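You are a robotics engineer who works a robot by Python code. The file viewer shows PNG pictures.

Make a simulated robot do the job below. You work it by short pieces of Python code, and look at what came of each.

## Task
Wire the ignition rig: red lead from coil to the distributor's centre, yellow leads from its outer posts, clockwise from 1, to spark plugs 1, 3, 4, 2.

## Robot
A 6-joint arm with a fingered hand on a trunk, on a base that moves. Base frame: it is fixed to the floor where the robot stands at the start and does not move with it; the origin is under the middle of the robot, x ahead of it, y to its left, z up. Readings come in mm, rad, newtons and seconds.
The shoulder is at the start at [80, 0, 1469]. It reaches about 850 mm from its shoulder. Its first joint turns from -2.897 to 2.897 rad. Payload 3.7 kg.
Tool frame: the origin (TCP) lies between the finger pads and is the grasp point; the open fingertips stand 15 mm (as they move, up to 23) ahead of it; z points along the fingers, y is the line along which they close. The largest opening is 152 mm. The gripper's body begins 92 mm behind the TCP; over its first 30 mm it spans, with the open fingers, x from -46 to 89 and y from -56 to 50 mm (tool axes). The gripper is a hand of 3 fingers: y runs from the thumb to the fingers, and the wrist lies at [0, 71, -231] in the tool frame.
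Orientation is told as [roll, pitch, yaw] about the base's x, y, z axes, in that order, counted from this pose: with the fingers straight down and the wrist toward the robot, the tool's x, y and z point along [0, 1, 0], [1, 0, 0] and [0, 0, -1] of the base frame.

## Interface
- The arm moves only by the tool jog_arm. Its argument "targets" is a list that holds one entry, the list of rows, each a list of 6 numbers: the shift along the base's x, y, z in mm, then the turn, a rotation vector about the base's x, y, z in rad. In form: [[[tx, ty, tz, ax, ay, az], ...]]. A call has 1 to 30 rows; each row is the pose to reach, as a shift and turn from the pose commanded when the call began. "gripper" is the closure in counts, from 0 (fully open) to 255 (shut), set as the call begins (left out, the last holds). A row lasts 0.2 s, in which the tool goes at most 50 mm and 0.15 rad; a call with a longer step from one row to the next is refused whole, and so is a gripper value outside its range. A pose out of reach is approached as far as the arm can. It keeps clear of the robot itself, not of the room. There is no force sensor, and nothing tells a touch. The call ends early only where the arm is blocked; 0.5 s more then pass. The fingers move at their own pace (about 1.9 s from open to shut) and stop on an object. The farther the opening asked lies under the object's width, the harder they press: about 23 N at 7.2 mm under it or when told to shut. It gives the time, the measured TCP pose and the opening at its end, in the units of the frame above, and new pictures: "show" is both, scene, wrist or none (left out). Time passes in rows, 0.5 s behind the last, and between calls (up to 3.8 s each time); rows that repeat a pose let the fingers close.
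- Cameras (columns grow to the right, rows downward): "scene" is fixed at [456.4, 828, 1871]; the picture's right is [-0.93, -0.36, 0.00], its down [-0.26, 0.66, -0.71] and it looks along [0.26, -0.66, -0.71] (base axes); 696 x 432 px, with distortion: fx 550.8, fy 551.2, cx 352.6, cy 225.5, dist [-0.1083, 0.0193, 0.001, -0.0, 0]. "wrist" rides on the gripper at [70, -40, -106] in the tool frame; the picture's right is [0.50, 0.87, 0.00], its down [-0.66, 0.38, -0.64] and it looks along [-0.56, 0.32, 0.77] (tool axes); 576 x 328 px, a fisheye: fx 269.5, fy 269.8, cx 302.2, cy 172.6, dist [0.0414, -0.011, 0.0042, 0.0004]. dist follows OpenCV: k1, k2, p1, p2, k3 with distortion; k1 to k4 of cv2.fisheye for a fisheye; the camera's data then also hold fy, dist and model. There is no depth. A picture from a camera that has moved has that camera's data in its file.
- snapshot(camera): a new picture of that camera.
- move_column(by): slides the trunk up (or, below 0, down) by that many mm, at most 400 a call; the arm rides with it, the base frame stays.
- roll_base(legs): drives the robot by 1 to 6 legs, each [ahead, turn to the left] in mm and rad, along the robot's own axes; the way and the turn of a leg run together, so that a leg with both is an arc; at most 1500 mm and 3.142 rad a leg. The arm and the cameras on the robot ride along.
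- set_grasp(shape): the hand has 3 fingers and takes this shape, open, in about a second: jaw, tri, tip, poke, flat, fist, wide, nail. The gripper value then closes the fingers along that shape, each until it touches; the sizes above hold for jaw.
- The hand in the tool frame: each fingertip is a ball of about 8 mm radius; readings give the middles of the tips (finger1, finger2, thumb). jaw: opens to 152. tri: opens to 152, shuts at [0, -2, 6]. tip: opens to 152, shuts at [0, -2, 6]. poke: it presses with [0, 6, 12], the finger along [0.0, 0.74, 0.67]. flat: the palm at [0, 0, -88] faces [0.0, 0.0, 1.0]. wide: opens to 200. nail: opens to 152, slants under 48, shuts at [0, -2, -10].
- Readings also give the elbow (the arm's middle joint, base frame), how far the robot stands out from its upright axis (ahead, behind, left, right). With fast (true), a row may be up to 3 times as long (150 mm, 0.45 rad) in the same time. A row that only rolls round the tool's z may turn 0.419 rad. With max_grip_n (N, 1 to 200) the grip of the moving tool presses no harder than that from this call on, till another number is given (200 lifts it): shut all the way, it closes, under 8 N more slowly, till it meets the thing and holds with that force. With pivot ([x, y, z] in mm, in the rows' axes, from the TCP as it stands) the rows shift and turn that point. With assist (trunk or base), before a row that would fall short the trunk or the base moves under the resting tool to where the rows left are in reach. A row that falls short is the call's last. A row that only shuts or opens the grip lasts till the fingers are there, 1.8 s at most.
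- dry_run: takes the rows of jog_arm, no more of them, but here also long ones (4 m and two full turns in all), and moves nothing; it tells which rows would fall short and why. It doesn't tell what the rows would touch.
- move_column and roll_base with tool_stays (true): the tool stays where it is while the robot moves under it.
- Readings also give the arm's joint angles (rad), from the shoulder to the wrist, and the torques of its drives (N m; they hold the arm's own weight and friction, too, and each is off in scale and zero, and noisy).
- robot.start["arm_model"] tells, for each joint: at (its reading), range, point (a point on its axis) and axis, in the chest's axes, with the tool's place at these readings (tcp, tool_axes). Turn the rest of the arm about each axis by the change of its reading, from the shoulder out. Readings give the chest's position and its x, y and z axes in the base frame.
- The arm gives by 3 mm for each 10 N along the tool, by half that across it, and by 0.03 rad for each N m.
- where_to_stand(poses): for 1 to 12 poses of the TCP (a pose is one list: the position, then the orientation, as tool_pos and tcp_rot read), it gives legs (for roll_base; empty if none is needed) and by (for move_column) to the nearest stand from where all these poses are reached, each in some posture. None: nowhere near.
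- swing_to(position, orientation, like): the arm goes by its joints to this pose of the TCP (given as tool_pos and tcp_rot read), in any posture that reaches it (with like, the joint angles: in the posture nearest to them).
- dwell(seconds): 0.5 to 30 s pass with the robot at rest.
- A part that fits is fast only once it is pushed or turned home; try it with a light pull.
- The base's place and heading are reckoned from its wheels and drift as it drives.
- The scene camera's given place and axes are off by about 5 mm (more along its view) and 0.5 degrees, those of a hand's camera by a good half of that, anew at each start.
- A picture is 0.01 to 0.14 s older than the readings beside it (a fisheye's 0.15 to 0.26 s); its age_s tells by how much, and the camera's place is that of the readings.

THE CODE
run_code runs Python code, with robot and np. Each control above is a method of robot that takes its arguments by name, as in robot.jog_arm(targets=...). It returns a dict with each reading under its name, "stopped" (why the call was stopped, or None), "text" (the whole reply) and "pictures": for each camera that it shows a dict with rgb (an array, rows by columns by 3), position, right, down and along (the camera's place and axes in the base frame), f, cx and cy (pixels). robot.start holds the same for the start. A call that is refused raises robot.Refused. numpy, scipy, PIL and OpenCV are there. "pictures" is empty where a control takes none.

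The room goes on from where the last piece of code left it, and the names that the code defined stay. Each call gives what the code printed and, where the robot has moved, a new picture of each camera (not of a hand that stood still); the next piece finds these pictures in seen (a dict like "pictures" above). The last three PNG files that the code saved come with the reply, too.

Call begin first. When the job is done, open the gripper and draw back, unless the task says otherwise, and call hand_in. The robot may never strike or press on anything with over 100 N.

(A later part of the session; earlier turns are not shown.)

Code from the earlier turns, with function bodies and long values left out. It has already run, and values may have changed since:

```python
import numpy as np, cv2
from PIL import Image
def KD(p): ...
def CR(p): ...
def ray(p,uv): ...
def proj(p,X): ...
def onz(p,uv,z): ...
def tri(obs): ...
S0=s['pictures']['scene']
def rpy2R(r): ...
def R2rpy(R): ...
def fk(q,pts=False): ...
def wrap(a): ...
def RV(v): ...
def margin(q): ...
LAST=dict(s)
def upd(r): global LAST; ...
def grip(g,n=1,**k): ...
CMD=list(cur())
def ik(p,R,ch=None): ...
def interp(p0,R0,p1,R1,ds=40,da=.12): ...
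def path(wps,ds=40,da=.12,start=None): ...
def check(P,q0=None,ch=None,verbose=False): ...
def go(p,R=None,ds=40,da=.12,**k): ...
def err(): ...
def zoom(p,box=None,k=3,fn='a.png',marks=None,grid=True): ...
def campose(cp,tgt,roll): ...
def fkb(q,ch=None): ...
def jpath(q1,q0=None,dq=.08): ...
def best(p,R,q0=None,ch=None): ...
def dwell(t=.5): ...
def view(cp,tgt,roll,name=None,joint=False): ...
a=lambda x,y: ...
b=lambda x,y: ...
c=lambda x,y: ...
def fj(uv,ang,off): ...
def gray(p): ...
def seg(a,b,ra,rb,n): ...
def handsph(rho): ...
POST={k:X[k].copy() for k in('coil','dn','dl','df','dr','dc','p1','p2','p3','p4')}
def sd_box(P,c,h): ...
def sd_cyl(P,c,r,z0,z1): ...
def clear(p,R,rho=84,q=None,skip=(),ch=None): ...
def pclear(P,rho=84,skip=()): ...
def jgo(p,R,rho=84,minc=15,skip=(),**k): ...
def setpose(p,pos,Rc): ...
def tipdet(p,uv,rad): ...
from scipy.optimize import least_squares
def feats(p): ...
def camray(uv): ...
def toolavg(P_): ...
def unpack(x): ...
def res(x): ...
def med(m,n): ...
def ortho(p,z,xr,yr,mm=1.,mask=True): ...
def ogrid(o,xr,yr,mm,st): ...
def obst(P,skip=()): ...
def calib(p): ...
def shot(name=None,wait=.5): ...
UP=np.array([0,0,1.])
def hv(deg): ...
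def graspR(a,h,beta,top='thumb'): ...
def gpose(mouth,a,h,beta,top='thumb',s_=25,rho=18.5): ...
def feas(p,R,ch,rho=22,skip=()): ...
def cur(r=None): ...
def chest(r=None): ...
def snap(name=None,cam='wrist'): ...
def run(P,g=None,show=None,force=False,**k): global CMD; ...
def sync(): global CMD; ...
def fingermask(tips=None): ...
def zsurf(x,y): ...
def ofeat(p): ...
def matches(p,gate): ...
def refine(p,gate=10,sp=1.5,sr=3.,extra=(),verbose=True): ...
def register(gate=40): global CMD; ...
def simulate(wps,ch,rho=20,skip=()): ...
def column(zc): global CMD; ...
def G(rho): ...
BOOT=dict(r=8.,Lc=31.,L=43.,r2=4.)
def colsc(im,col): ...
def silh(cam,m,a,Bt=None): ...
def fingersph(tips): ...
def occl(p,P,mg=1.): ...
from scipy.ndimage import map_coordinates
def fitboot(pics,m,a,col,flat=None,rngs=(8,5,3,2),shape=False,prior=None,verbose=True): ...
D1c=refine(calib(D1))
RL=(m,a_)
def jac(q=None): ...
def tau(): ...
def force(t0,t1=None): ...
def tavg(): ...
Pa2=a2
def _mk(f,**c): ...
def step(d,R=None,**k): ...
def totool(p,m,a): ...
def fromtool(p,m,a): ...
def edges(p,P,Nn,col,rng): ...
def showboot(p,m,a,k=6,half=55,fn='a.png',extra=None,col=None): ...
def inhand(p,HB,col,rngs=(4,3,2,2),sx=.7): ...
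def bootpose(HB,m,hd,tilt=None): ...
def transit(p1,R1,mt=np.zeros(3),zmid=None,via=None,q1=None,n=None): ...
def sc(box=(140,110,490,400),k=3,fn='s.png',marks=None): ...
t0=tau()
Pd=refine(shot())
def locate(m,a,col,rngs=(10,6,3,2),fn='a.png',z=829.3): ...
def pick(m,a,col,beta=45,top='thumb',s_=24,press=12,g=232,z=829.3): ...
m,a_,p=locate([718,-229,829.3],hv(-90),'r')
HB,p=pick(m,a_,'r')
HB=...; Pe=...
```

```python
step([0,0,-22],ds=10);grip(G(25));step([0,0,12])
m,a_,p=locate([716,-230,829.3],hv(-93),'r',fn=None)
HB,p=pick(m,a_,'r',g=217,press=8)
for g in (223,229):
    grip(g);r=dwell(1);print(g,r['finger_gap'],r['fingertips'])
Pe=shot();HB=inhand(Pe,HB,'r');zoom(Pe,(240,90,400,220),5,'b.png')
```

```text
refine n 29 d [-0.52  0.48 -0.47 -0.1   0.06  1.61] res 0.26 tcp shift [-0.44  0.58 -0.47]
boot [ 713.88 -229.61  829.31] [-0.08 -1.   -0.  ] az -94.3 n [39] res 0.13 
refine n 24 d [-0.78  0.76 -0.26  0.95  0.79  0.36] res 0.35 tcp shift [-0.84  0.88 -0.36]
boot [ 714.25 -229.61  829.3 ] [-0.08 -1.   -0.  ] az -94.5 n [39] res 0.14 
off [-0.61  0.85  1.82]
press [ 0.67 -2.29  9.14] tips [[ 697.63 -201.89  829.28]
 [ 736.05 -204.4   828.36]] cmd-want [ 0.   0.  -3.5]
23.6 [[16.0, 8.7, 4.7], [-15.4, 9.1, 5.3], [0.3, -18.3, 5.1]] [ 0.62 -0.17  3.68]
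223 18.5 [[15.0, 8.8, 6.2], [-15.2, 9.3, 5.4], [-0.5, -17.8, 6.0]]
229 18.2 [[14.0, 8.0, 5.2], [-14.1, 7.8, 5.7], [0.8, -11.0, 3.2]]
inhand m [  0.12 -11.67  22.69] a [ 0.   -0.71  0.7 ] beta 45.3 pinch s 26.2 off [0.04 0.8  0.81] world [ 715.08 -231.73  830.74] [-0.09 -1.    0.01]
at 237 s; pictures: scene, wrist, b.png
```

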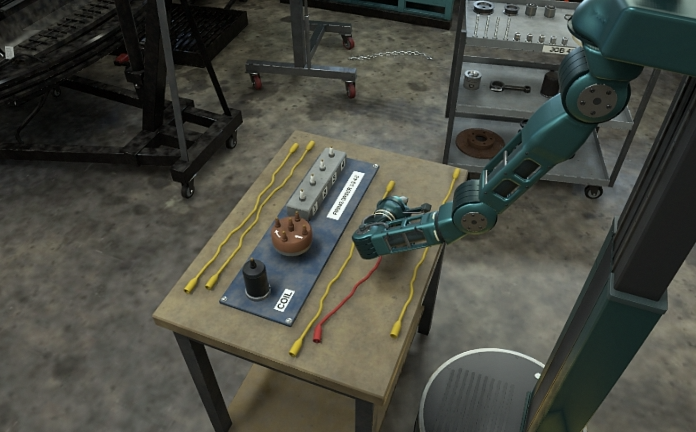

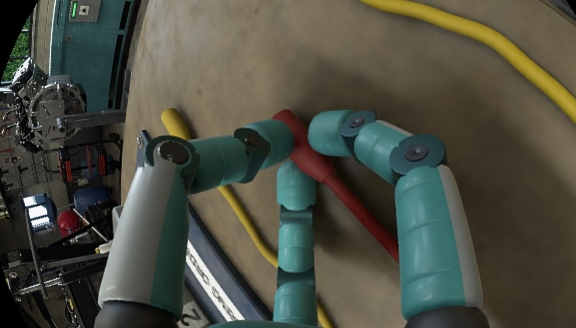

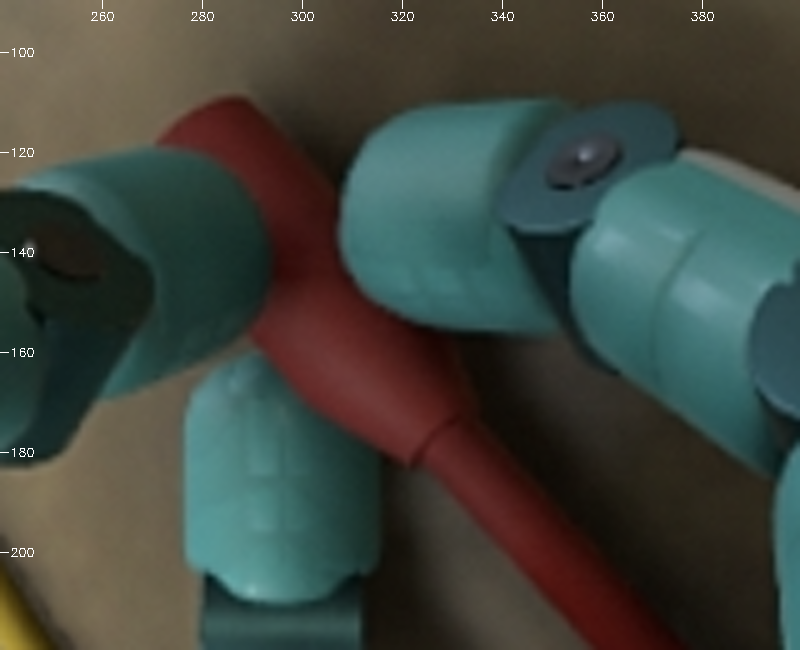

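```python
step([0,0,30],ds=10);Pe=shot();print(LAST['finger_gap'],LAST['fingertips']);HB=inhand(Pe,HB,'r')
mw,aw=fromtool(Pe,*HB)
R2=RV(np.cross(aw,-UP)/np.linalg.norm(np.cross(aw,-UP))*np.radians(45))@CMD[1];p2=mw+[10,30,-10]-R2@HB[0]
P=path([(p2,R2)],20,.1);print(pclear(P,15))
run(P);Pe=shot();print(LAST['finger_gap'],LAST['fingertips']);HB=inhand(Pe,HB,'r');showboot(Pe,*fromtool(Pe,*HB),fn='b.png');sc((260,140,480,380))
```

```text
17.2 [[14.1, 8.0, 6.2], [-15.1, 7.6, 5.6], [0.8, -11.0, 3.2]]
inhand m [ -0.51 -11.31  24.71] a [-0.   -0.7   0.71] beta 44.5 pinch s 26.8 off [-0.04  0.3   0.3 ] world [ 715.93 -234.22  858.13] [-0.08 -1.   -0.01]
(np.float64(0.26), np.float64(0.13), (np.float64(27.4), 'table'))
17.8 [[14.1, 8.0, 6.2], [-15.1, 7.6, 5.6], [-0.8, -11.2, 3.0]]
inhand m [ -1.23 -12.84  24.36] a [-0.01 -0.76  0.65] beta 49.2 pinch s 27.7 off [ 0.38 -0.32 -0.36] world [ 727.43 -204.71  850.67] [-0.04 -0.76 -0.65]
at 243 s; pictures: scene, wrist, b.png, s.png
```

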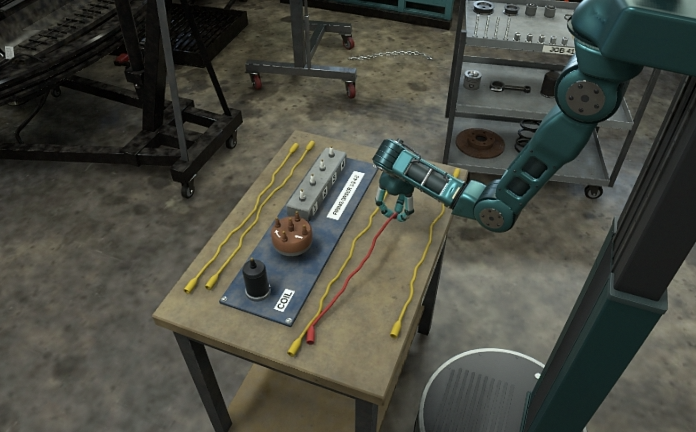

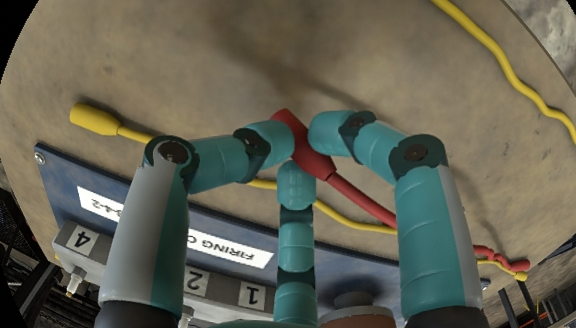

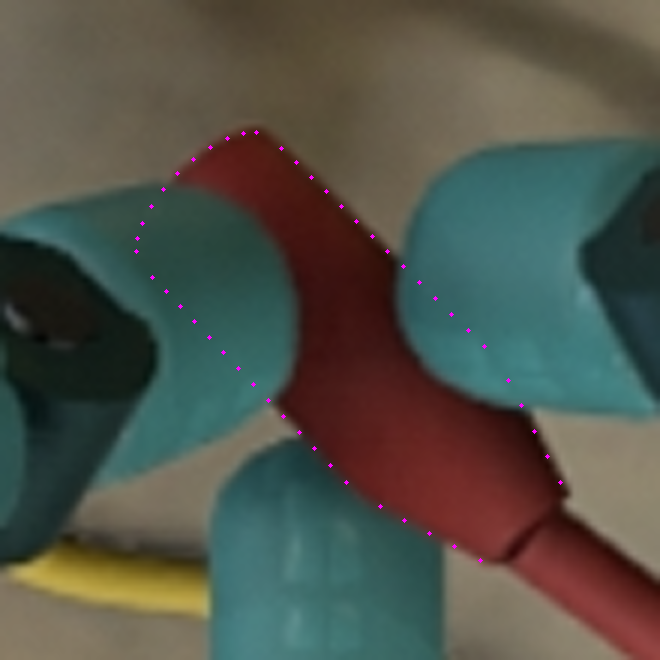

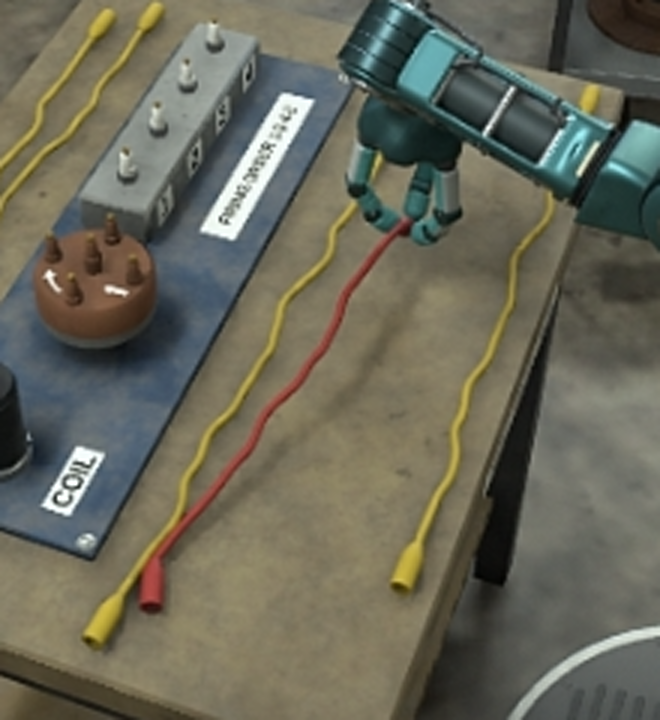

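```python
def column(zc):
    global CMD
    z0=chest()[0][2];upd(robot.move_column(by=float(zc-z0)));CMD[0]=CMD[0]+[0,0,zc-z0]
column(1470)
p2=bootpose(HB,[925,-105,975],225);print(best(*p2));P=transit(*p2,HB[0],zmid=15)
print(len(P),pclear(P,15));run(P)
Pe=shot();print(LAST['finger_gap'],LAST['fingertips'],err());HB=inhand(Pe,HB,'r');showboot(Pe,*fromtool(Pe,*HB),fn='b.png');sc()
```

```text
[ 0.31  0.57  0.    1.14  0.15 -1.65 -1.09]
14 (np.float64(0.2), np.float64(0.07), (np.float64(81.7), 'dr'))
15.3 [[14.1, 8.0, 6.2], [-15.1, 7.6, 5.6], [0.0, -16.5, 5.7]] (array([3.13, 2.86, 2.85]), array([-5.85,  1.69,  3.56]))
inhand m [ -5.99 -14.58  27.7 ] a [-0.18 -0.85  0.5 ] beta 60.0 pinch s 30.8 off [-0.   -3.77 -6.39] world [ 932.09 -103.87  974.  ] [-0.01 -0.25 -0.97]
at 249 s; pictures: scene, wrist, b.png, s.png
```

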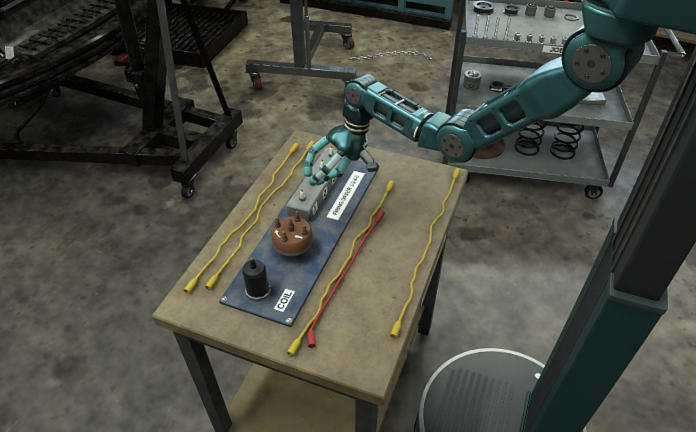

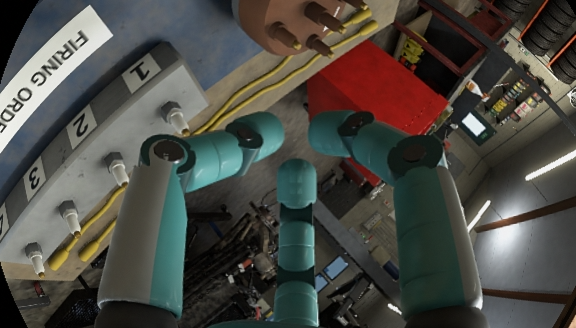

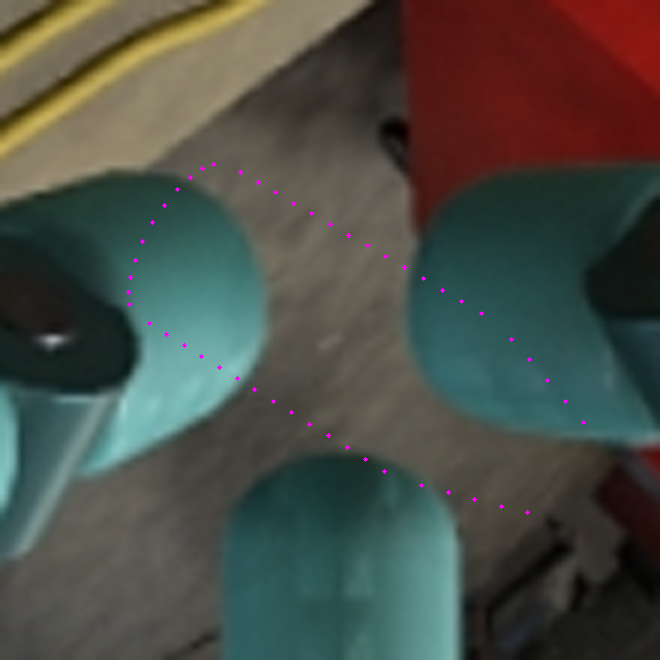

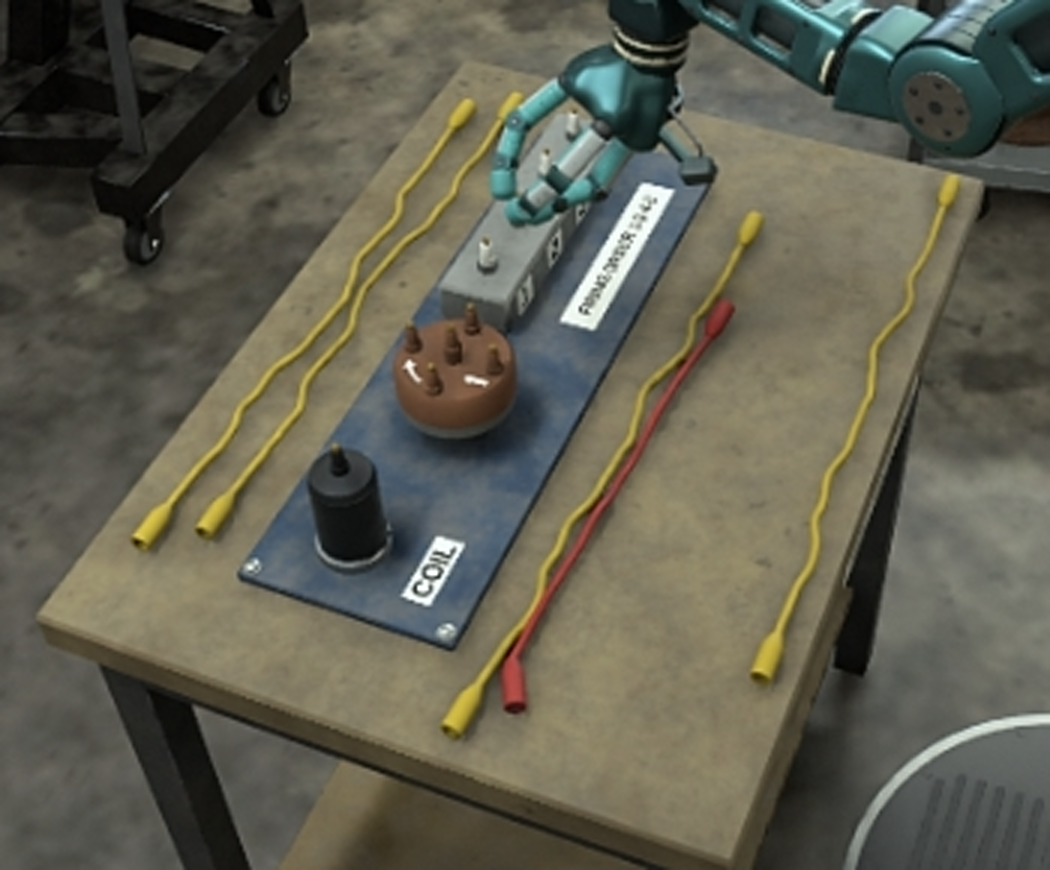

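```python
def calscene():
    global SC
    p=dict(S0);p['tips']=None;Xq,Xm=matches(p,15);uv=proj(p,Xq);print(len(uv))
    ex=[(POST['coil'],(251.6,259.0)),(POST['p4'],(331.0,147.3)),(POST['p1'],(301.2,189.8)),(POST['dc'],(290.2,219.5))]
    for k,(Xe,u) in enumerate(ex): print(proj(p,Xe))
    f=lambda x:setpose(p,p['position']+x[:3],RV(x[3:]/1000)@CR(p))
    so=least_squares(lambda x:np.r_[(proj(f(x),Xm)-uv).ravel()/.5,x[:3]/7,x[3:]/9],np.zeros(6),loss='soft_l1');SC=f(so.x);print(so.x,np.median(np.abs(proj(SC,Xm)-uv)))
calscene()
def scene():
    p=snap(cam='scene');return setpose(p,SC['position'],CR(SC))
def omap(z=829,xr=(560,1200),yr=(-620,420),mm=.9,fn='o.png'):
    p=scene();Image.fromarray(ogrid(ortho(p,z,xr,yr,mm),xr,yr,mm,50)).save(fn);return p
p=omap();zoom(p,(230,130,370,300),6,'a.png',marks=proj(p,np.array(list(POST.values()))),grid=False)
```

```text
246
[253.04 259.56]
[332.48 147.12]
[302.99 190.45]
[291.26 219.57]
[-3.38 -0.06  1.58  1.35  2.07  0.22] 0.14778737516377305
at 249 s; pictures: o.png, a.png
```

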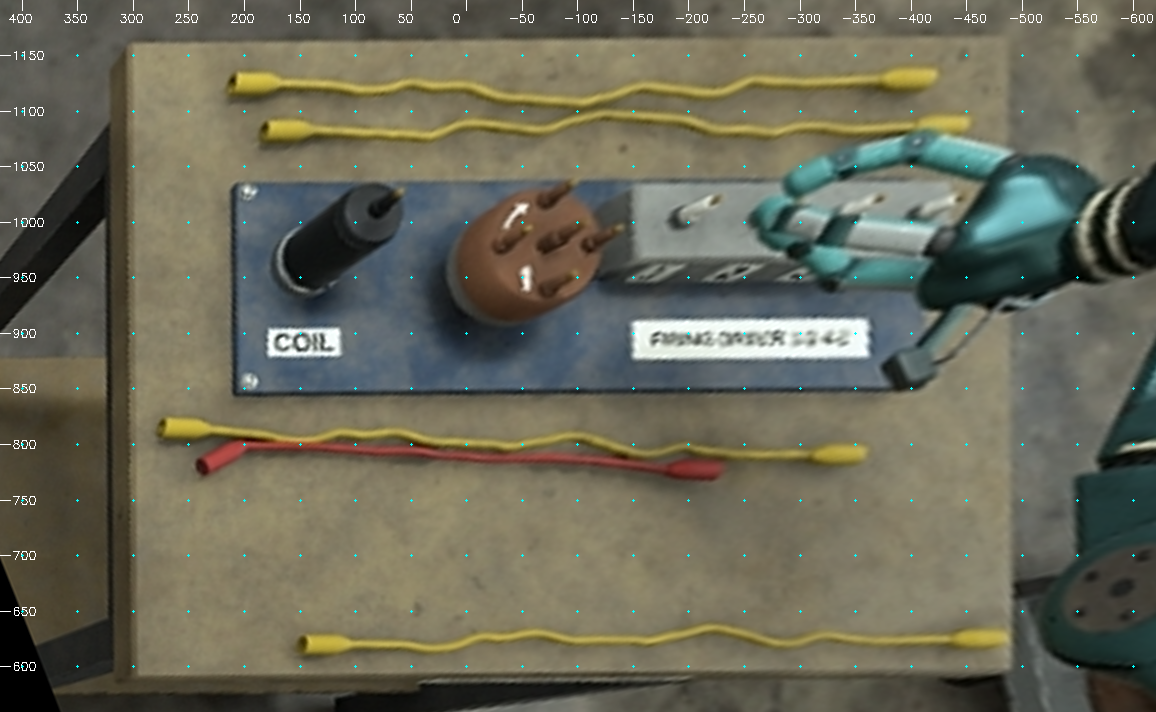

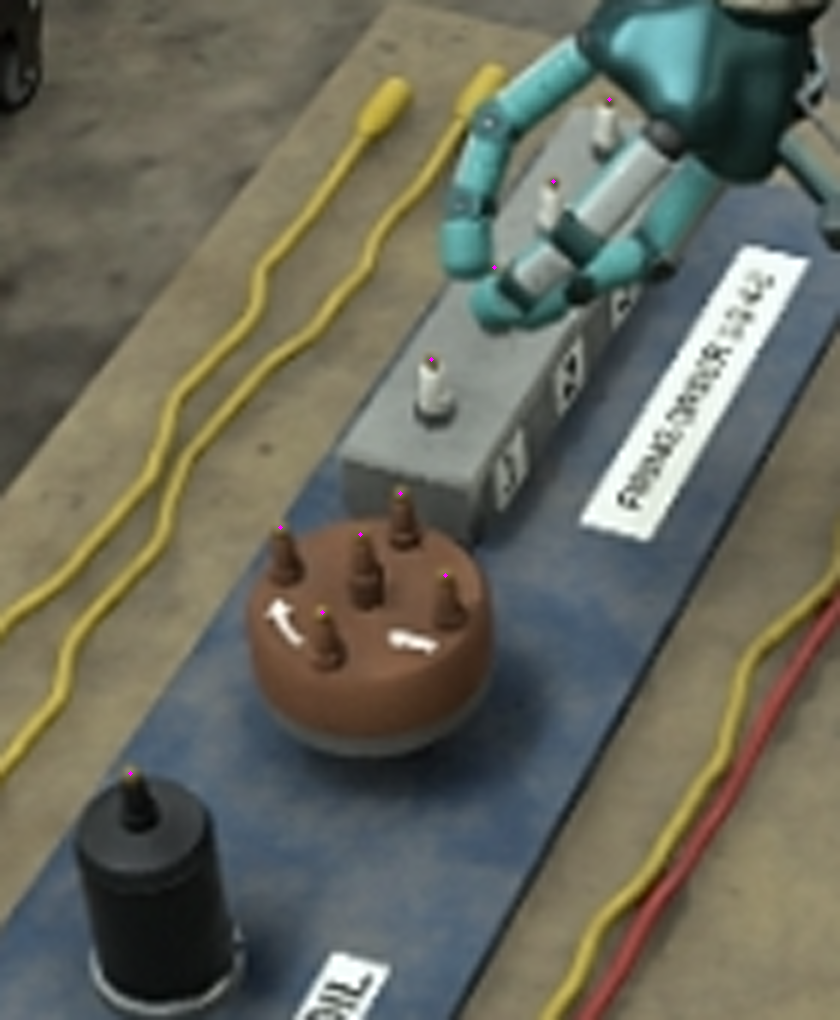

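```python
def moveto(p,R,rho,via=None,zmid=40,minc=25,mt=np.zeros(3),skip=(),dry=False,q1=None):
    P=transit(np.array(p,float),R,mt,zmid=zmid,via=via,q1=q1);c=pclear(P,rho,skip);print('moveto',len(P),c)
    if dry: return P
    if c=='unreachable' or c[2][0]<minc: raise Exception('low clearance')
    run(P)
sync();grip(G(30))
column(1400)
gp,gR=gpose([790,-358,829.3],hv(-90),UP,45,'thumb',22);print(best(gp,gR),clear(gp,gR,24,best(gp,gR)))
moveto(gp+[0,0,28],gR,30,via=[[830,-200,960],[790,-320,930]],minc=12)
m,a_,p=locate([790,-358,829.3],hv(-90),'y');sc()
```

```text
None (np.float64(-1.6), 'table')
moveto 28 (np.float64(0.07), np.float64(0.16), (np.float64(22.3), 'plate'))
refine n 20 d [-0.15  0.38 -1.36 -0.43  0.77  0.86] res 0.28 tcp shift [-0.19  0.4  -1.39]
boot [ 792.07 -349.01  829.32] [ 0.03 -1.   -0.  ] az -88.5 n [42] res 0.79
at 259 s; pictures: scene, wrist, a.png, s.png
```

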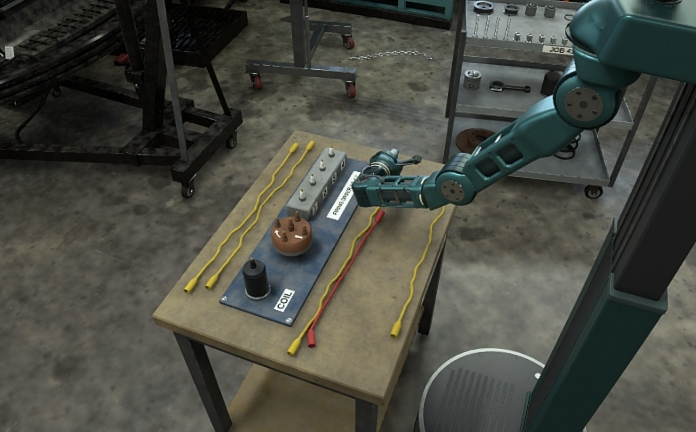

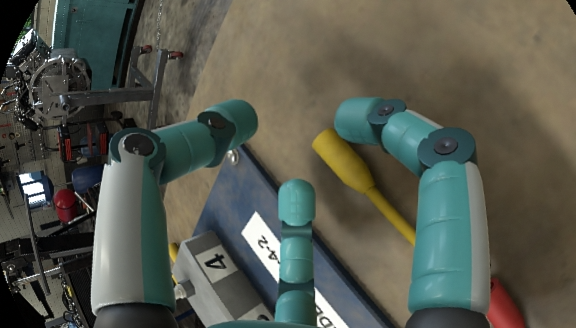

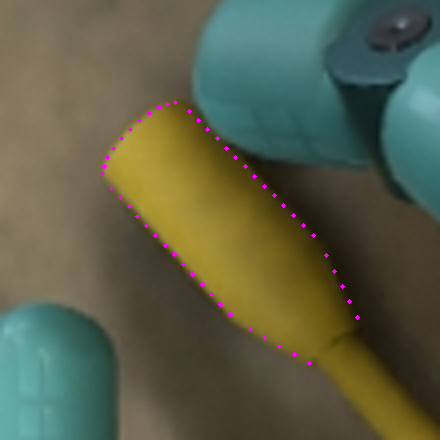

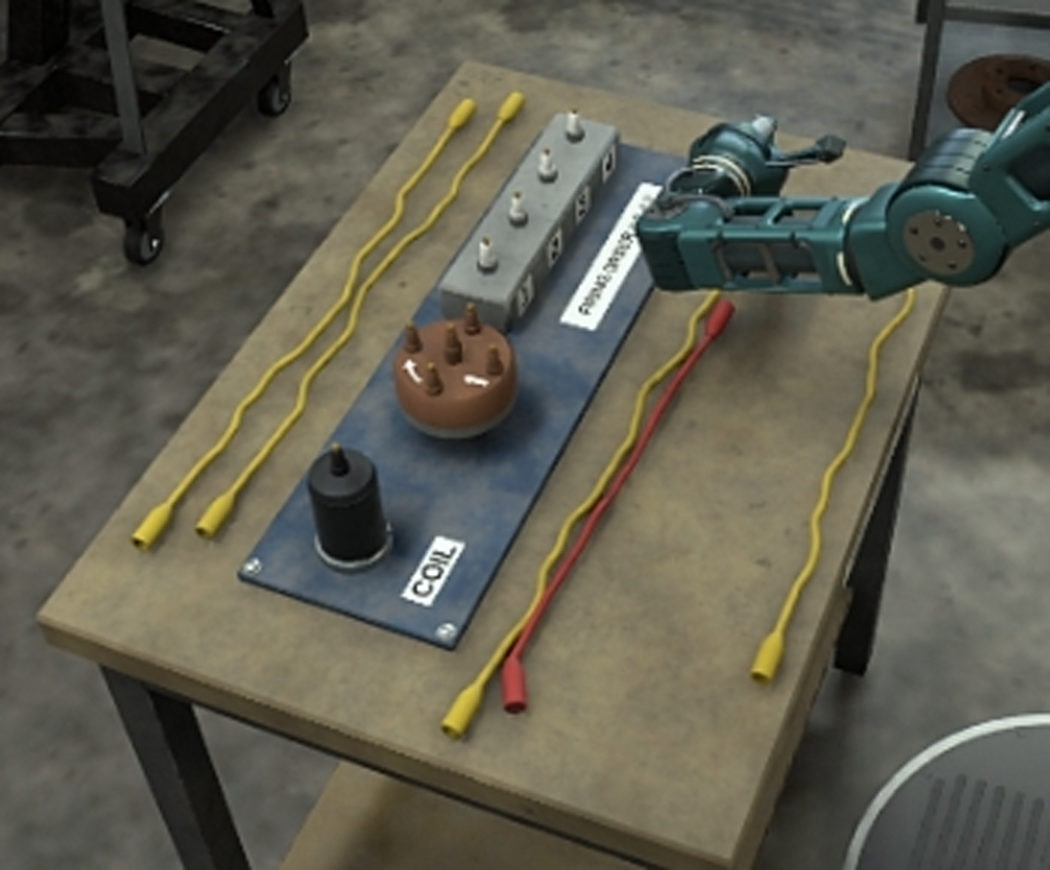

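```python
def edges(p,P,Nn,col,rng):
    sc_=colsc(p['rgb'],col);uv=proj(p,P);n=proj(p,P+Nn*.5)-uv;n/=np.linalg.norm(n,axis=1)[:,None]
    ts=np.arange(-rng-2,rng+2.01,.25);S=uv[:,None]+ts[None,:,None]*n[:,None];pr=map_coordinates(sc_,[S[...,1],S[...,0]],order=1,mode='nearest')
    gr=pr[:,:-8]-pr[:,8:];tt=ts[4:-4];j=(gr*np.exp(-.5*(tt/(rng*1.2))**2)).argmax(1);g=gr[np.arange(len(j)),j]
    w=np.clip(gr-.6*g[:,None],0,None)*(np.abs(tt[None]-tt[j][:,None])<2);off=(w*tt).sum(1)/(w.sum(1)+1e-9)
    f=p['rgb'].astype(np.float32)+4
    if rng<=3:
        ch=np.dstack([f[...,0]-f[...,1],(f[...,0]+f[...,1])/2-f[...,2],.35*f.mean(2)])
        for it in range(2):
            t2=np.linspace(-2,2,17);S=uv[:,None]+(off[:,None]+t2[None])[...,None]*n[:,None]
            c=np.stack([map_coordinates(ch[...,k],[S[...,1],S[...,0]],order=1,mode='nearest') for k in range(3)],-1)
            ci,co=c[:,:2].mean(1),c[:,-2:].mean(1);d=ci-co;al=np.clip(((c-co[:,None])*d[:,None]).sum(2)/((d*d).sum(1)[:,None]+1e-6),0,1)
            off=off+np.clip((al.mean(1)-.5)*4.25,-.7,.7)
    e=uv+off[:,None]*n;teal=(f[...,1]+f[...,2]-2*f[...,0])/f.sum(2);o=e+2.5*n
    te=map_coordinates(teal,[o[:,1],o[:,0]],order=1,mode='nearest')>.08
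    return e,n,(g>.045)&~(te&occl(p,P,4.))&~occl(p,P,-3.)
fitboot([p],m,a_,'y',flat=829.3,shape=True,rngs=(4,3,2,2));fitboot([Pa2],[705,-230,829.3],hv(-90),'r',flat=829.3,shape=True,rngs=(4,3,2,2));fitboot([D1c],*RL,'r',flat=829.3,shape=True,rngs=(4,3,2,2))
fitboot([D1c],[810,276,829.3],hv(90),'y',flat=829.3,shape=True,rngs=(6,4,3,2,2))
print(m,a_)
```

```text
boot [ 791.4 -348.9  829.3] [-0. -1. -0.] az -90.1 n [42] res 0.14 {'r': np.float64(8.568256377862646), 'Lc': np.float64(29.875116016859256), 'L': 43.0, 'r2': np.float64(4.027524844766876)}
boot [ 705.03 -229.85  829.3 ] [ 0. -1. -0.] az -89.8 n [43] res 0.07 {'r': np.float64(8.37977285850107), 'Lc': np.float64(29.64435522978242), 'L': 43.0, 'r2': np.float64(4.023470277306116)}
boot [701.69 234.57 829.3 ] [-0.  1. -0.] az 90.2 n [49] res 0.06 {'r': np.float64(8.326675810953718), 'Lc': np.float64(30.072801247360726), 'L': 43.0, 'r2': np.float64(4.008580370704802)}
boot [810.09 275.04 829.3 ] [ 0.05  1.   -0.  ] az 87.3 n [49] res 0.1 {'r': np.float64(8.509549128796081), 'Lc': np.float64(30.252067511136623), 'L': 43.0, 'r2': np.float64(4.27054120245473)}
[ 792.07 -349.01  829.32] [ 0.03 -1.   -0.  ]
at 259 s; pictures: none, as the robot has not moved
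```

```python
BOOT.update(r=8.42,Lc=30.,r2=4.05)
def column_stay(zc):
    z0=chest()[0][2];upd(robot.move_column(by=float(zc-z0),tool_stays=True));dwell(.5);sync()
step([0,0,60]);column(1340)
m,a_,p=locate([791.4,-349,829.3],hv(-90),'y',fn=None)
HB,p=pick(m,a_,'y',g=232,press=5,s_=22)
step([0,0,10],ds=10);go(CMD[0]+[22,-128,0],ds=15);print(LAST['fingertips'])
step([0,0,-7]);grip(G(25));step([0,0,40]);omap()
```

```text
refine n 19 d [-0.19 -0.2  -0.87 -0.72  2.54  3.31] res 0.26 tcp shift [-0.28 -0.05 -1.01]
boot [ 791.14 -349.28  829.31] [ 0. -1. -0.] az -89.9 n [42] res 0.16 
refine n 18 d [-0.49 -0.5  -0.67 -0.41  1.13  0.52] res 0.25 tcp shift [-0.58 -0.5  -0.72]
boot [ 790.67 -349.    829.31] [-0. -1. -0.] az -90.3 n [37] res 0.1 
off [-2.66 -0.41  0.4 ]
press [-0.55 -0.79  5.81] tips [[ 771.54 -324.65  829.67]
 [ 811.94 -324.89  829.58]] cmd-want [ 0.  0. -2.]
19.5 [[12.9, 8.8, 4.3], [-13.4, 8.8, 5.2], [-0.1, -7.4, -0.1]] [ 0.53 -0.79  2.33]
Traceback (most recent call last):
  File "code43", line 8, in <module>
    step([0,0,10],ds=10);go(CMD[0]+[22,-128,0],ds=15);print(LAST['fingertips'])
                         ~~^^^^^^^^^^^^^^^^^^^^^^^^^^
  File "code5", line 43, in go
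    def go(p,R=None,ds=40,da=.12,**k): return run(path([(p,R)],ds,da),**k)
                                              ~~~^^^^^^^^^^^^^^^^^^^^^^^^^
  File "code20", line 16, in run
    if (mm<0.0 or jump>0.7) and not force: raise Exception(f'path bad margin {mm} jump {jump}')
                                           ^^^^^^^^^^^^^^^^^^^^^^^^^^^^^^^^^^^^^^^^^^^^^^^^^^^^
Exception: path bad margin -9 jump 9
at 270 s; pictures: scene, wrist
```

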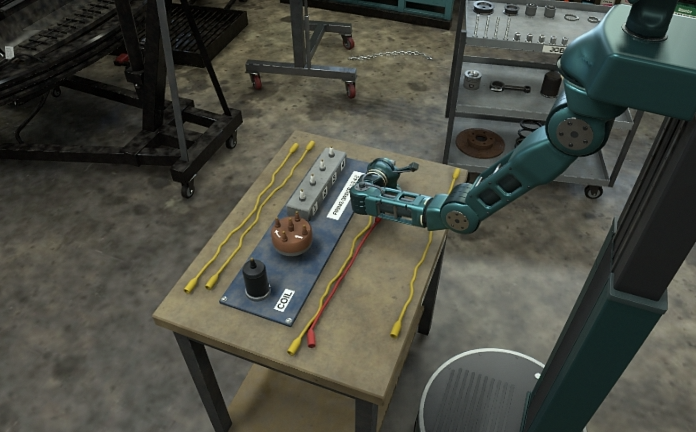

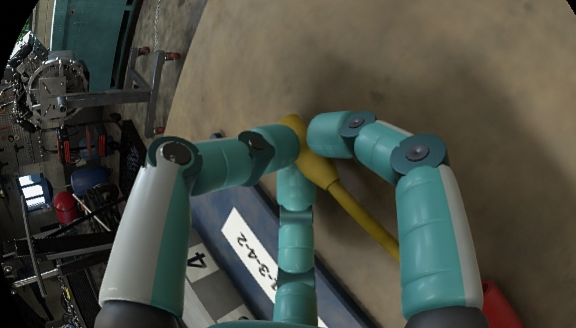

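```python
for yaw in(.1,.2,.3,.4):
    P=path([(CMD[0]+[22,-128,0],RV([0,0,yaw])@CMD[1])],15);c=pclear(P,15);print(yaw,c)
    if c!='unreachable' and c[0]>.15: break
run(P);print(LAST['fingertips'])
step([0,0,-7]);grip(G(25));step([0,0,40]);omap()
```

```text
0.1 (np.float64(0.56), np.float64(0.08), (np.float64(2.4), 'plate'))
[[12.9, 8.8, 4.3], [-14.2, 8.7, 3.5], [0.1, -8.2, 2.1]]
at 276 s; pictures: scene, wrist, o.png
```

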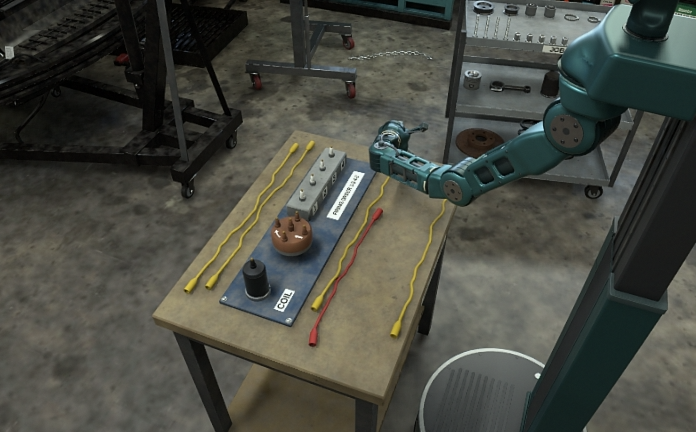

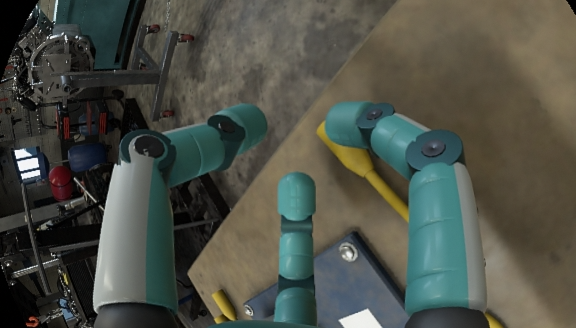

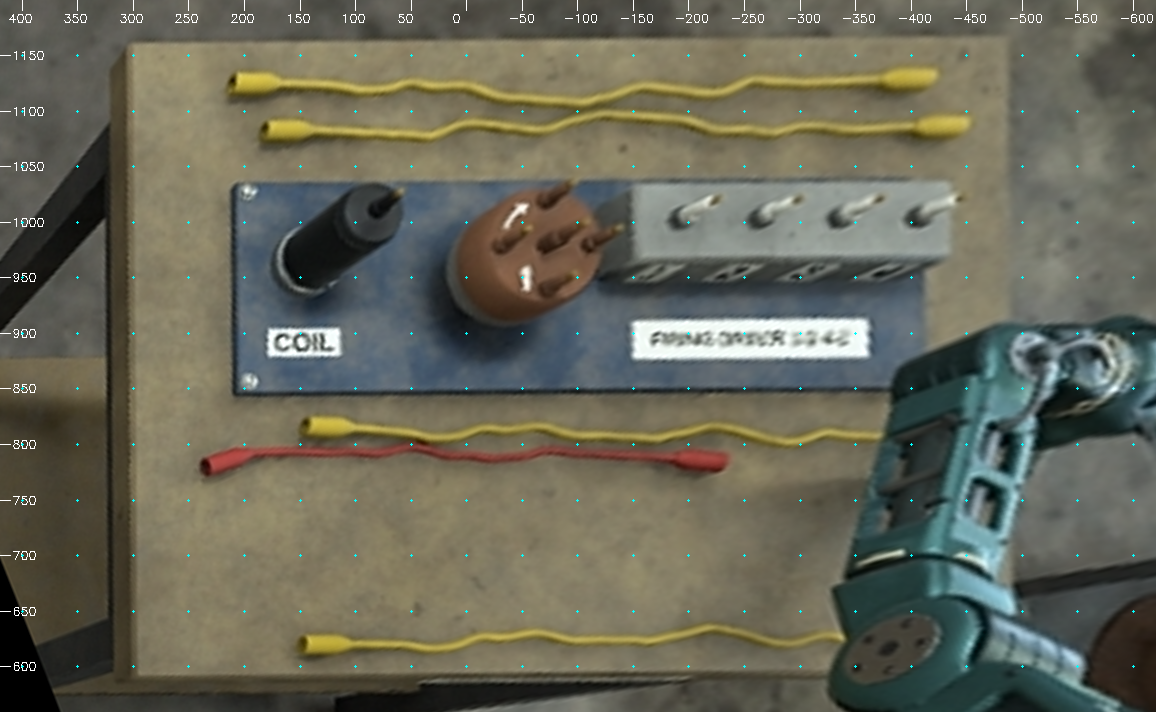

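```python
c0=chest()
def scan(poses,zs=(1470,1420,1370,1320,1270,1220),xy=None,rho=20,skip=()):
    c0=chest()
    for zc in zs:
        ch=(np.r_[c0[0][:2] if xy is None else xy,zc],c0[1]);o=[]
        for p,R in poses:
            q=feas(p,R,ch);o.append('   --   ' if q is None else f'{margin(q):.2f}/{q[3]:.1f}/{clear(p,R,rho,q,skip,ch)[0]:.0f}')
        print(zc,o)
def tilt(az,dn): return hv(az)*np.cos(np.radians(dn))-UP*np.sin(np.radians(dn)),hv(az)*np.sin(np.radians(dn))+UP*np.cos(np.radians(dn))
ps=[gpose([778,235,829.5],hv(107),UP,45),gpose([720,395,832],hv(100),UP,45),gpose([720,395,820],*tilt(100,8),28)]+[gpose(POST['coil']+[0,0,dz],-UP,hv(hd),25) for hd in(150,180,210) for dz in(20,-23)]
scan(ps,skip=['coil'])
ps=[gpose([720,395,820],*tilt(100,8),28,top) for top in('f1','f2')]+[gpose(POST['coil']+[0,0,dz],-UP,hv(hd),25,'f2') for hd in(90,120,150) for dz in(20,-23)]
scan(ps,skip=['coil'])
```

```text
1470 ['   --   ', '   --   ', '   --   ', '   --   ', '   --   ', '   --   ', '   --   ', '   --   ', '   --   ']
1420 ['   --   ', '   --   ', '   --   ', '   --   ', '   --   ', '   --   ', '   --   ', '   --   ', '   --   ']
1370 ['   --   ', '   --   ', '   --   ', '   --   ', '   --   ', '0.09/0.6/51', '   --   ', '0.06/0.6/51', '   --   ']
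1320 ['0.33/0.5/-0', '0.79/0.9/22', '0.50/0.5/6', '0.15/0.5/51', '   --   ', '   --   ', '0.06/0.6/8', '   --   ', '0.03/0.6/8']
1270 ['0.29/0.9/-0', '0.78/1.1/22', '0.73/1.0/6', '0.00/0.6/51', '0.12/0.5/8', '   --   ', '   --   ', '   --   ', '   --   ']
1220 ['0.27/1.1/-0', '0.75/1.3/22', '0.75/1.2/6', '   --   ', '   --   ', '   --   ', '   --   ', '   --   ', '   --   ']
1470 ['   --   ', '   --   ', '   --   ', '   --   ', '   --   ', '   --   ', '0.07/1.0/51', '0.19/0.7/8']
1420 ['   --   ', '0.71/0.7/-7', '   --   ', '   --   ', '0.53/0.6/51', '   --   ', '0.01/1.2/51', '0.06/1.0/8']
1370 ['   --   ', '1.06/1.1/-7', '   --   ', '   --   ', '0.42/0.8/51', '0.57/0.6/8', '0.03/1.3/51', '0.00/1.2/8']
1320 ['   --   ', '1.11/1.3/-7', '   --   ', '   --   ', '0.29/1.0/51', '0.40/0.8/8', '0.07/1.4/51', '0.04/1.3/8']
1270 ['0.12/0.8/6', '0.93/1.5/-7', '   --   ', '   --   ', '0.20/1.0/51', '0.28/1.0/8', '0.10/1.5/51', '0.08/1.4/8']
1220 ['   --   ', '0.76/1.6/-7', '   --   ', '   --   ', '0.12/1.1/51', '0.19/1.1/8', '0.13/1.5/51', '0.11/1.5/8']
at 276 s; pictures: none, as the robot has not moved
```

```python
def mg(p,R,ch):
    q=feas(p,R,ch);return -1 if q is None else min(margin(q),q[3]-.45)
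def stand(poses,xys,zs=range(1170,1481,20),head=0):
    out=[]
    for xy in xys:
        for zc in zs:
            ch=(np.r_[xy,zc],RV([0,0,head]));out.append((round(float(min(mg(p,R,ch) for p,R in poses)),2),tuple(xy),zc))
    return sorted(out,reverse=True)
for be in(20,30,40):
    for hd in(100,120,140):
        ps=[gpose(POST['coil']+[0,0,dz],-UP,hv(hd),be) for dz in(15,-23)]
        print(be,hd,[stand(ps,[xy],range(1270,1481,30))[0] for xy in([294,-60],[320,60],[320,200],[320,350])])
```

```text
20 100 [(-1.0, (294, -60), 1480), (0.22, (320, 60), 1360), (0.17, (320, 200), 1390), (0.08, (320, 350), 1330)]
20 120 [(-1.0, (294, -60), 1480), (0.15, (320, 60), 1390), (0.12, (320, 200), 1420), (0.02, (320, 350), 1360)]
20 140 [(-1.0, (294, -60), 1480), (0.1, (320, 60), 1420), (0.05, (320, 200), 1450), (-0.2, (320, 350), 1390)]
30 100 [(-1.0, (294, -60), 1480), (0.17, (320, 60), 1330), (0.2, (320, 200), 1390), (0.15, (320, 350), 1360)]
30 120 [(-1.0, (294, -60), 1480), (0.17, (320, 60), 1420), (0.25, (320, 200), 1450), (0.17, (320, 350), 1420)]
30 140 [(0.08, (294, -60), 1270), (0.23, (320, 60), 1450), (0.24, (320, 200), 1480), (0.15, (320, 350), 1450)]
40 100 [(-1.0, (294, -60), 1480), (0.15, (320, 60), 1330), (0.25, (320, 200), 1390), (0.21, (320, 350), 1390)]
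40 120 [(-1.0, (294, -60), 1480), (0.22, (320, 60), 1390), (0.31, (320, 200), 1450), (0.26, (320, 350), 1450)]
40 140 [(0.14, (294, -60), 1300), (0.29, (320, 60), 1450), (0.32, (320, 200), 1480), (0.31, (320, 350), 1480)]
at 276 s; pictures: none, as the robot has not moved
```

```python
def basepose():
    c,Cc=chest();return c[0],c[1],np.arctan2(Cc[1,0],Cc[0,0])
QV=np.array([0.014,-0.103,0,2.091,0.735,-0.784,1.649])
def toview(zc=1470,rho=30,zmid=30,minc=40):
    column(zc);moveto(*fkb(QV),rho,zmid=zmid,minc=minc,q1=QV)
def drive(wps,head):
    x,y,th=basepose();legs=[]
    for w in wps:
        d=np.array(w[:2])-[x,y];an=np.arctan2(d[1],d[0]);L=np.linalg.norm(d)
        if len(w)>2: an+=np.pi;L=-L
        t=wrap(an-th)
        if abs(t)>.01: legs.append([0,float(t)]);th=an
        legs.append([float(L),0]);x,y=w[:2]
    if head is not None and abs(wrap(head-th))>.01: legs.append([0,float(wrap(head-th))])
    for i in range(0,len(legs),6):
        r=upd(robot.roll_base(legs=legs[i:i+6]))
        if r['stopped']: print(r['text']);break
    dwell(2);sync();print('base',np.round(basepose(),3))
toview();drive([(290,150),(315,150)],0)
register();register(10);print(basepose(),LAST['stands out'])
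```

```text
moveto 51 (np.float64(0.45), np.float64(0.13), (np.float64(144.9), 'dn'))
base [322.55 147.29  -0.02]
register n 286 dtheta -8.1 shift [-3.98 -7.49  0.  ]
register n 303 dtheta -0.1 shift [-0.03  0.1   0.03]
(np.float64(319.8959080064941), np.float64(145.57592432114734), np.float64(-0.025181297623351882)) [574.0, 268.0, 304.0, 304.0]
at 303 s; pictures: scene, wrist
```

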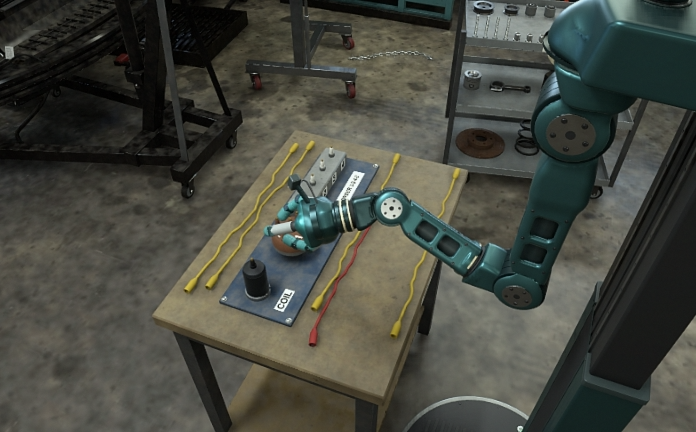

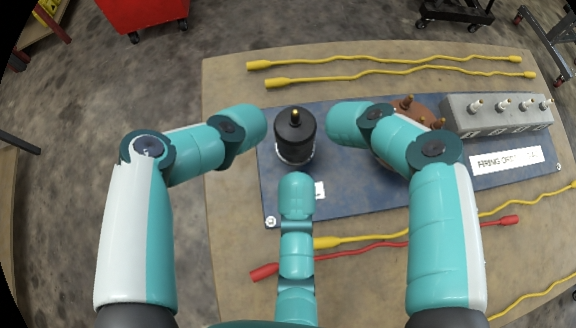

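```python
ps=[gpose([778,235,829.5],hv(107),UP,45),gpose([730,395,832],hv(100),UP,45),gpose([730,395,820],*tilt(100,8),32)]+[gpose(POST['coil']+[0,0,dz],-UP,hv(hd),30) for hd in(120,) for dz in(20,-23)]
scan(ps,skip=['coil'])
column(1370);gp,gR=ps[0];print(ik(gp+[0,0,28],gR))
moveto(gp+[0,0,28],gR,25,via=[[790,200,930]],zmid=0,minc=15)
m,a_,p=locate([778,235,829.3],hv(107),'r')
```

```text
1470 ['   --   ', '   --   ', '   --   ', '0.34/0.8/48', '0.43/0.5/5']
1420 ['   --   ', '0.38/0.6/22', '   --   ', '0.15/1.0/48', '0.31/0.8/5']
1370 ['   --   ', '0.34/1.1/22', '0.30/0.9/9', '   --   ', '0.13/1.0/5']
1320 ['   --   ', '0.32/1.3/22', '0.29/1.2/9', '   --   ', '   --   ']
1270 ['   --   ', '0.30/1.5/22', '0.29/1.4/9', '   --   ', '   --   ']
1220 ['   --   ', '0.29/1.7/22', '0.29/1.6/9', '   --   ', '   --   ']
[]
Traceback (most recent call last):
  File "code48", line 5, in <module>
    moveto(gp+[0,0,28],gR,25,via=[[790,200,930]],zmid=0,minc=15)
    ~~~~~~^^^^^^^^^^^^^^^^^^^^^^^^^^^^^^^^^^^^^^^^^^^^^^^^^^^^^^
  File "code41", line 3, in moveto
    P=transit(np.array(p,float),R,mt,zmid=zmid,via=via,q1=q1);c=pclear(P,rho,skip);print('moveto',len(P),c)
  File "code30", line 6, in transit
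    n=n or int(max(np.abs(q1-q0).max()/.06,cum[-1]/20,4));idx=[0,1,3,4,5,6];P=[];dq=np.zeros(6)
                          ~~^~~
TypeError: unsupported operand type(s) for -: 'NoneType' and 'float'
at 305 s; pictures: scene, wrist
```

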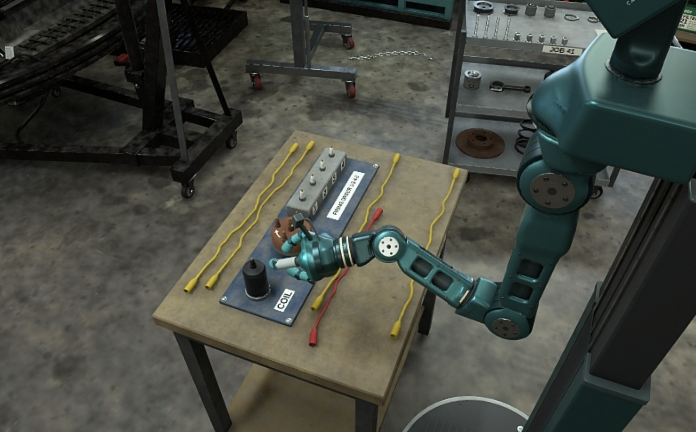

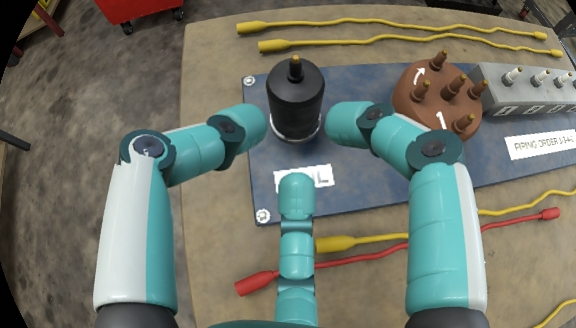

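```python
m,a_,p=locate([778,235,829.3],hv(107),'r',fn=None)
pin=m-a_*22
for be in(45,52):
    ps=[gpose(pin+hv(az)*22+[0,0,dz],hv(az),UP,be,s_=22) for az in(100,95,90) for dz in(0,25)]
    scan(ps,(1420,1370,1320,1270))
```

```text
refine n 255 d [ 0.29  1.28  0.03  0.18 -0.01 -0.77] res 0.2 tcp shift [0.28 1.27 0.03]
boot [780.06 235.63 829.3 ] [-0.3   0.95  0.  ] az 107.7 n [49] res 0.17 
1420 ['   --   ', '   --   ', '   --   ', '   --   ', '   --   ', '0.20/0.5/25']
1370 ['   --   ', '0.02/0.7/24', '0.10/0.6/-0', '0.06/0.8/25', '0.15/0.8/-0', '0.12/1.0/25']
1320 ['   --   ', '   --   ', '0.04/1.0/-0', '0.03/1.1/25', '0.11/1.1/-0', '0.09/1.2/25']
1270 ['   --   ', '   --   ', '0.02/1.2/-0', '0.01/1.3/25', '0.09/1.3/-0', '0.08/1.4/25']
1420 ['   --   ', '0.17/0.4/25', '   --   ', '0.18/0.7/25', '0.29/0.5/-0', '0.23/0.8/25']
1370 ['0.09/0.8/-0', '0.04/0.9/25', '0.13/0.9/-0', '0.10/1.0/25', '0.19/1.0/-0', '0.16/1.1/25']
1320 ['0.01/1.1/-0', '   --   ', '0.07/1.2/-0', '0.05/1.3/25', '0.14/1.3/-0', '0.12/1.4/25']
1270 ['   --   ', '   --   ', '0.03/1.4/-0', '0.02/1.5/25', '0.10/1.5/-0', '0.09/1.5/25']
at 305 s; pictures: scene, wrist
```

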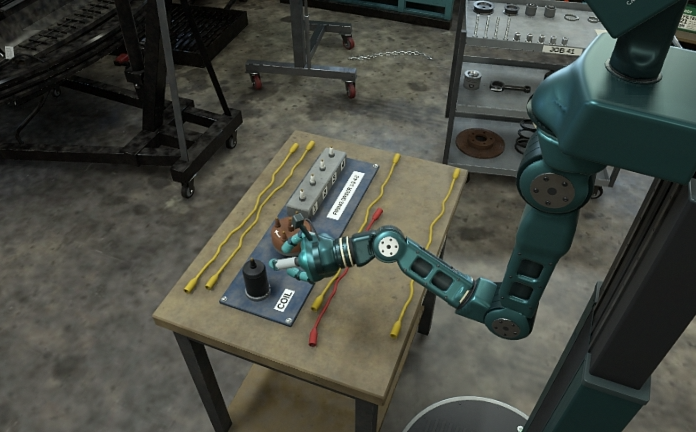

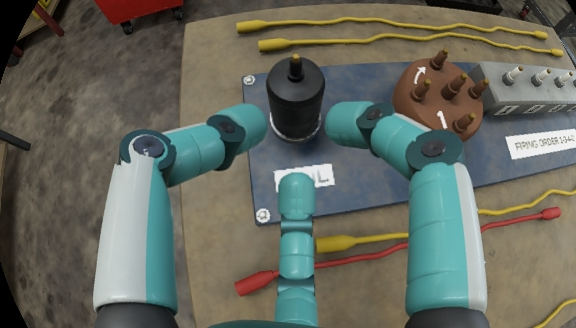

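```python
def ypose(m,a,beta,top,s_,yaw):
    a2_=RV([0,0,np.radians(yaw)])@a;return gpose(m-a*s_+a2_*s_,a2_,UP,beta,top,s_)
def pick(m,a,col,beta=45,top='thumb',s_=22,press=5,g=232,z=829.4,yaw=0):
    gp,gR=ypose(m,a,beta,top,s_,yaw)
    go(gp+[0,0,14],gR,g=G(24));m,a,p=locate(m,a,col,(6,4,2,2),fn=None,z=z);off=p['T'][0]-CMD[0]
    gp,gR=ypose(m,a,beta,top,s_,yaw);print('off',off)
    go(gp+[0,0,9]-off,gR);step([0,0,-2]);t0=tau()
    for i in range(10):
        step([0,0,-3 if i==0 else -1.5]);F_=force(t0)
        if F_[2]>press: break
    print('press',F_,'cmd-want',CMD[0]+off-gp)
    grip(g);r=dwell(.5);print(r['finger_gap'],r['fingertips'],force(t0))
    p=shot(wait=0);return totool(p,*fitboot([p],m,a,col,flat=z,rngs=(4,3,2),verbose=False)),p
gp,gR=ypose(m,a_,48,'thumb',22,-12)
moveto(gp+[0,0,28],gR,25,via=[[790,200,930]],zmid=0,minc=15)
HB,p=pick(m,a_,'r',beta=48,yaw=-12)
step([0,0,6],ds=10);mw=CMD[0]+CMD[1]@HB[0];P=path([(CMD[0]+[745-mw[0],385-mw[1],0],CMD[1])],15);print(pclear(P,15));run(P);print(LAST['fingertips'])
step([0,0,-5]);Pe=shot();HB=inhand(Pe,HB,'r');omap()
```

```text
moveto 19 (np.float64(0.07), np.float64(0.16), (np.float64(26.1), 'plate'))
refine n 5 d [ 0.32  1.91 -0.08  0.39 -0.18  0.64] res 0.38 tcp shift [ 0.32  1.91 -0.08]
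boot [779.72 235.75 829.4 ] [-0.31  0.95  0.  ] az 107.9 n [39] res 0.11 
off [ 0.4   1.74 -0.3 ]
press [-0.42  0.1   6.04] cmd-want [ 0.  0. -2.]
19.2 [[14.2, 8.2, 5.1], [-13.2, 6.6, 4.3], [0.4, -5.7, -1.0]] [-0.59 -0.44  4.16]
(np.float64(0.11), np.float64(0.05), (np.float64(5.9), 'table'))
[[14.5, 8.8, 4.2], [-13.2, 6.6, 4.3], [-0.2, -8.3, 1.6]]
inhand m [-3.03 -8.08 21.02] a [-0.12 -0.7   0.7 ] beta 45.2 pinch s 23.7 off [ 0.18 -0.54 -0.5 ] world [746.31 385.08 830.23] [-0.23  0.97 -0.06]
at 321 s; pictures: scene, wrist, o.png
```

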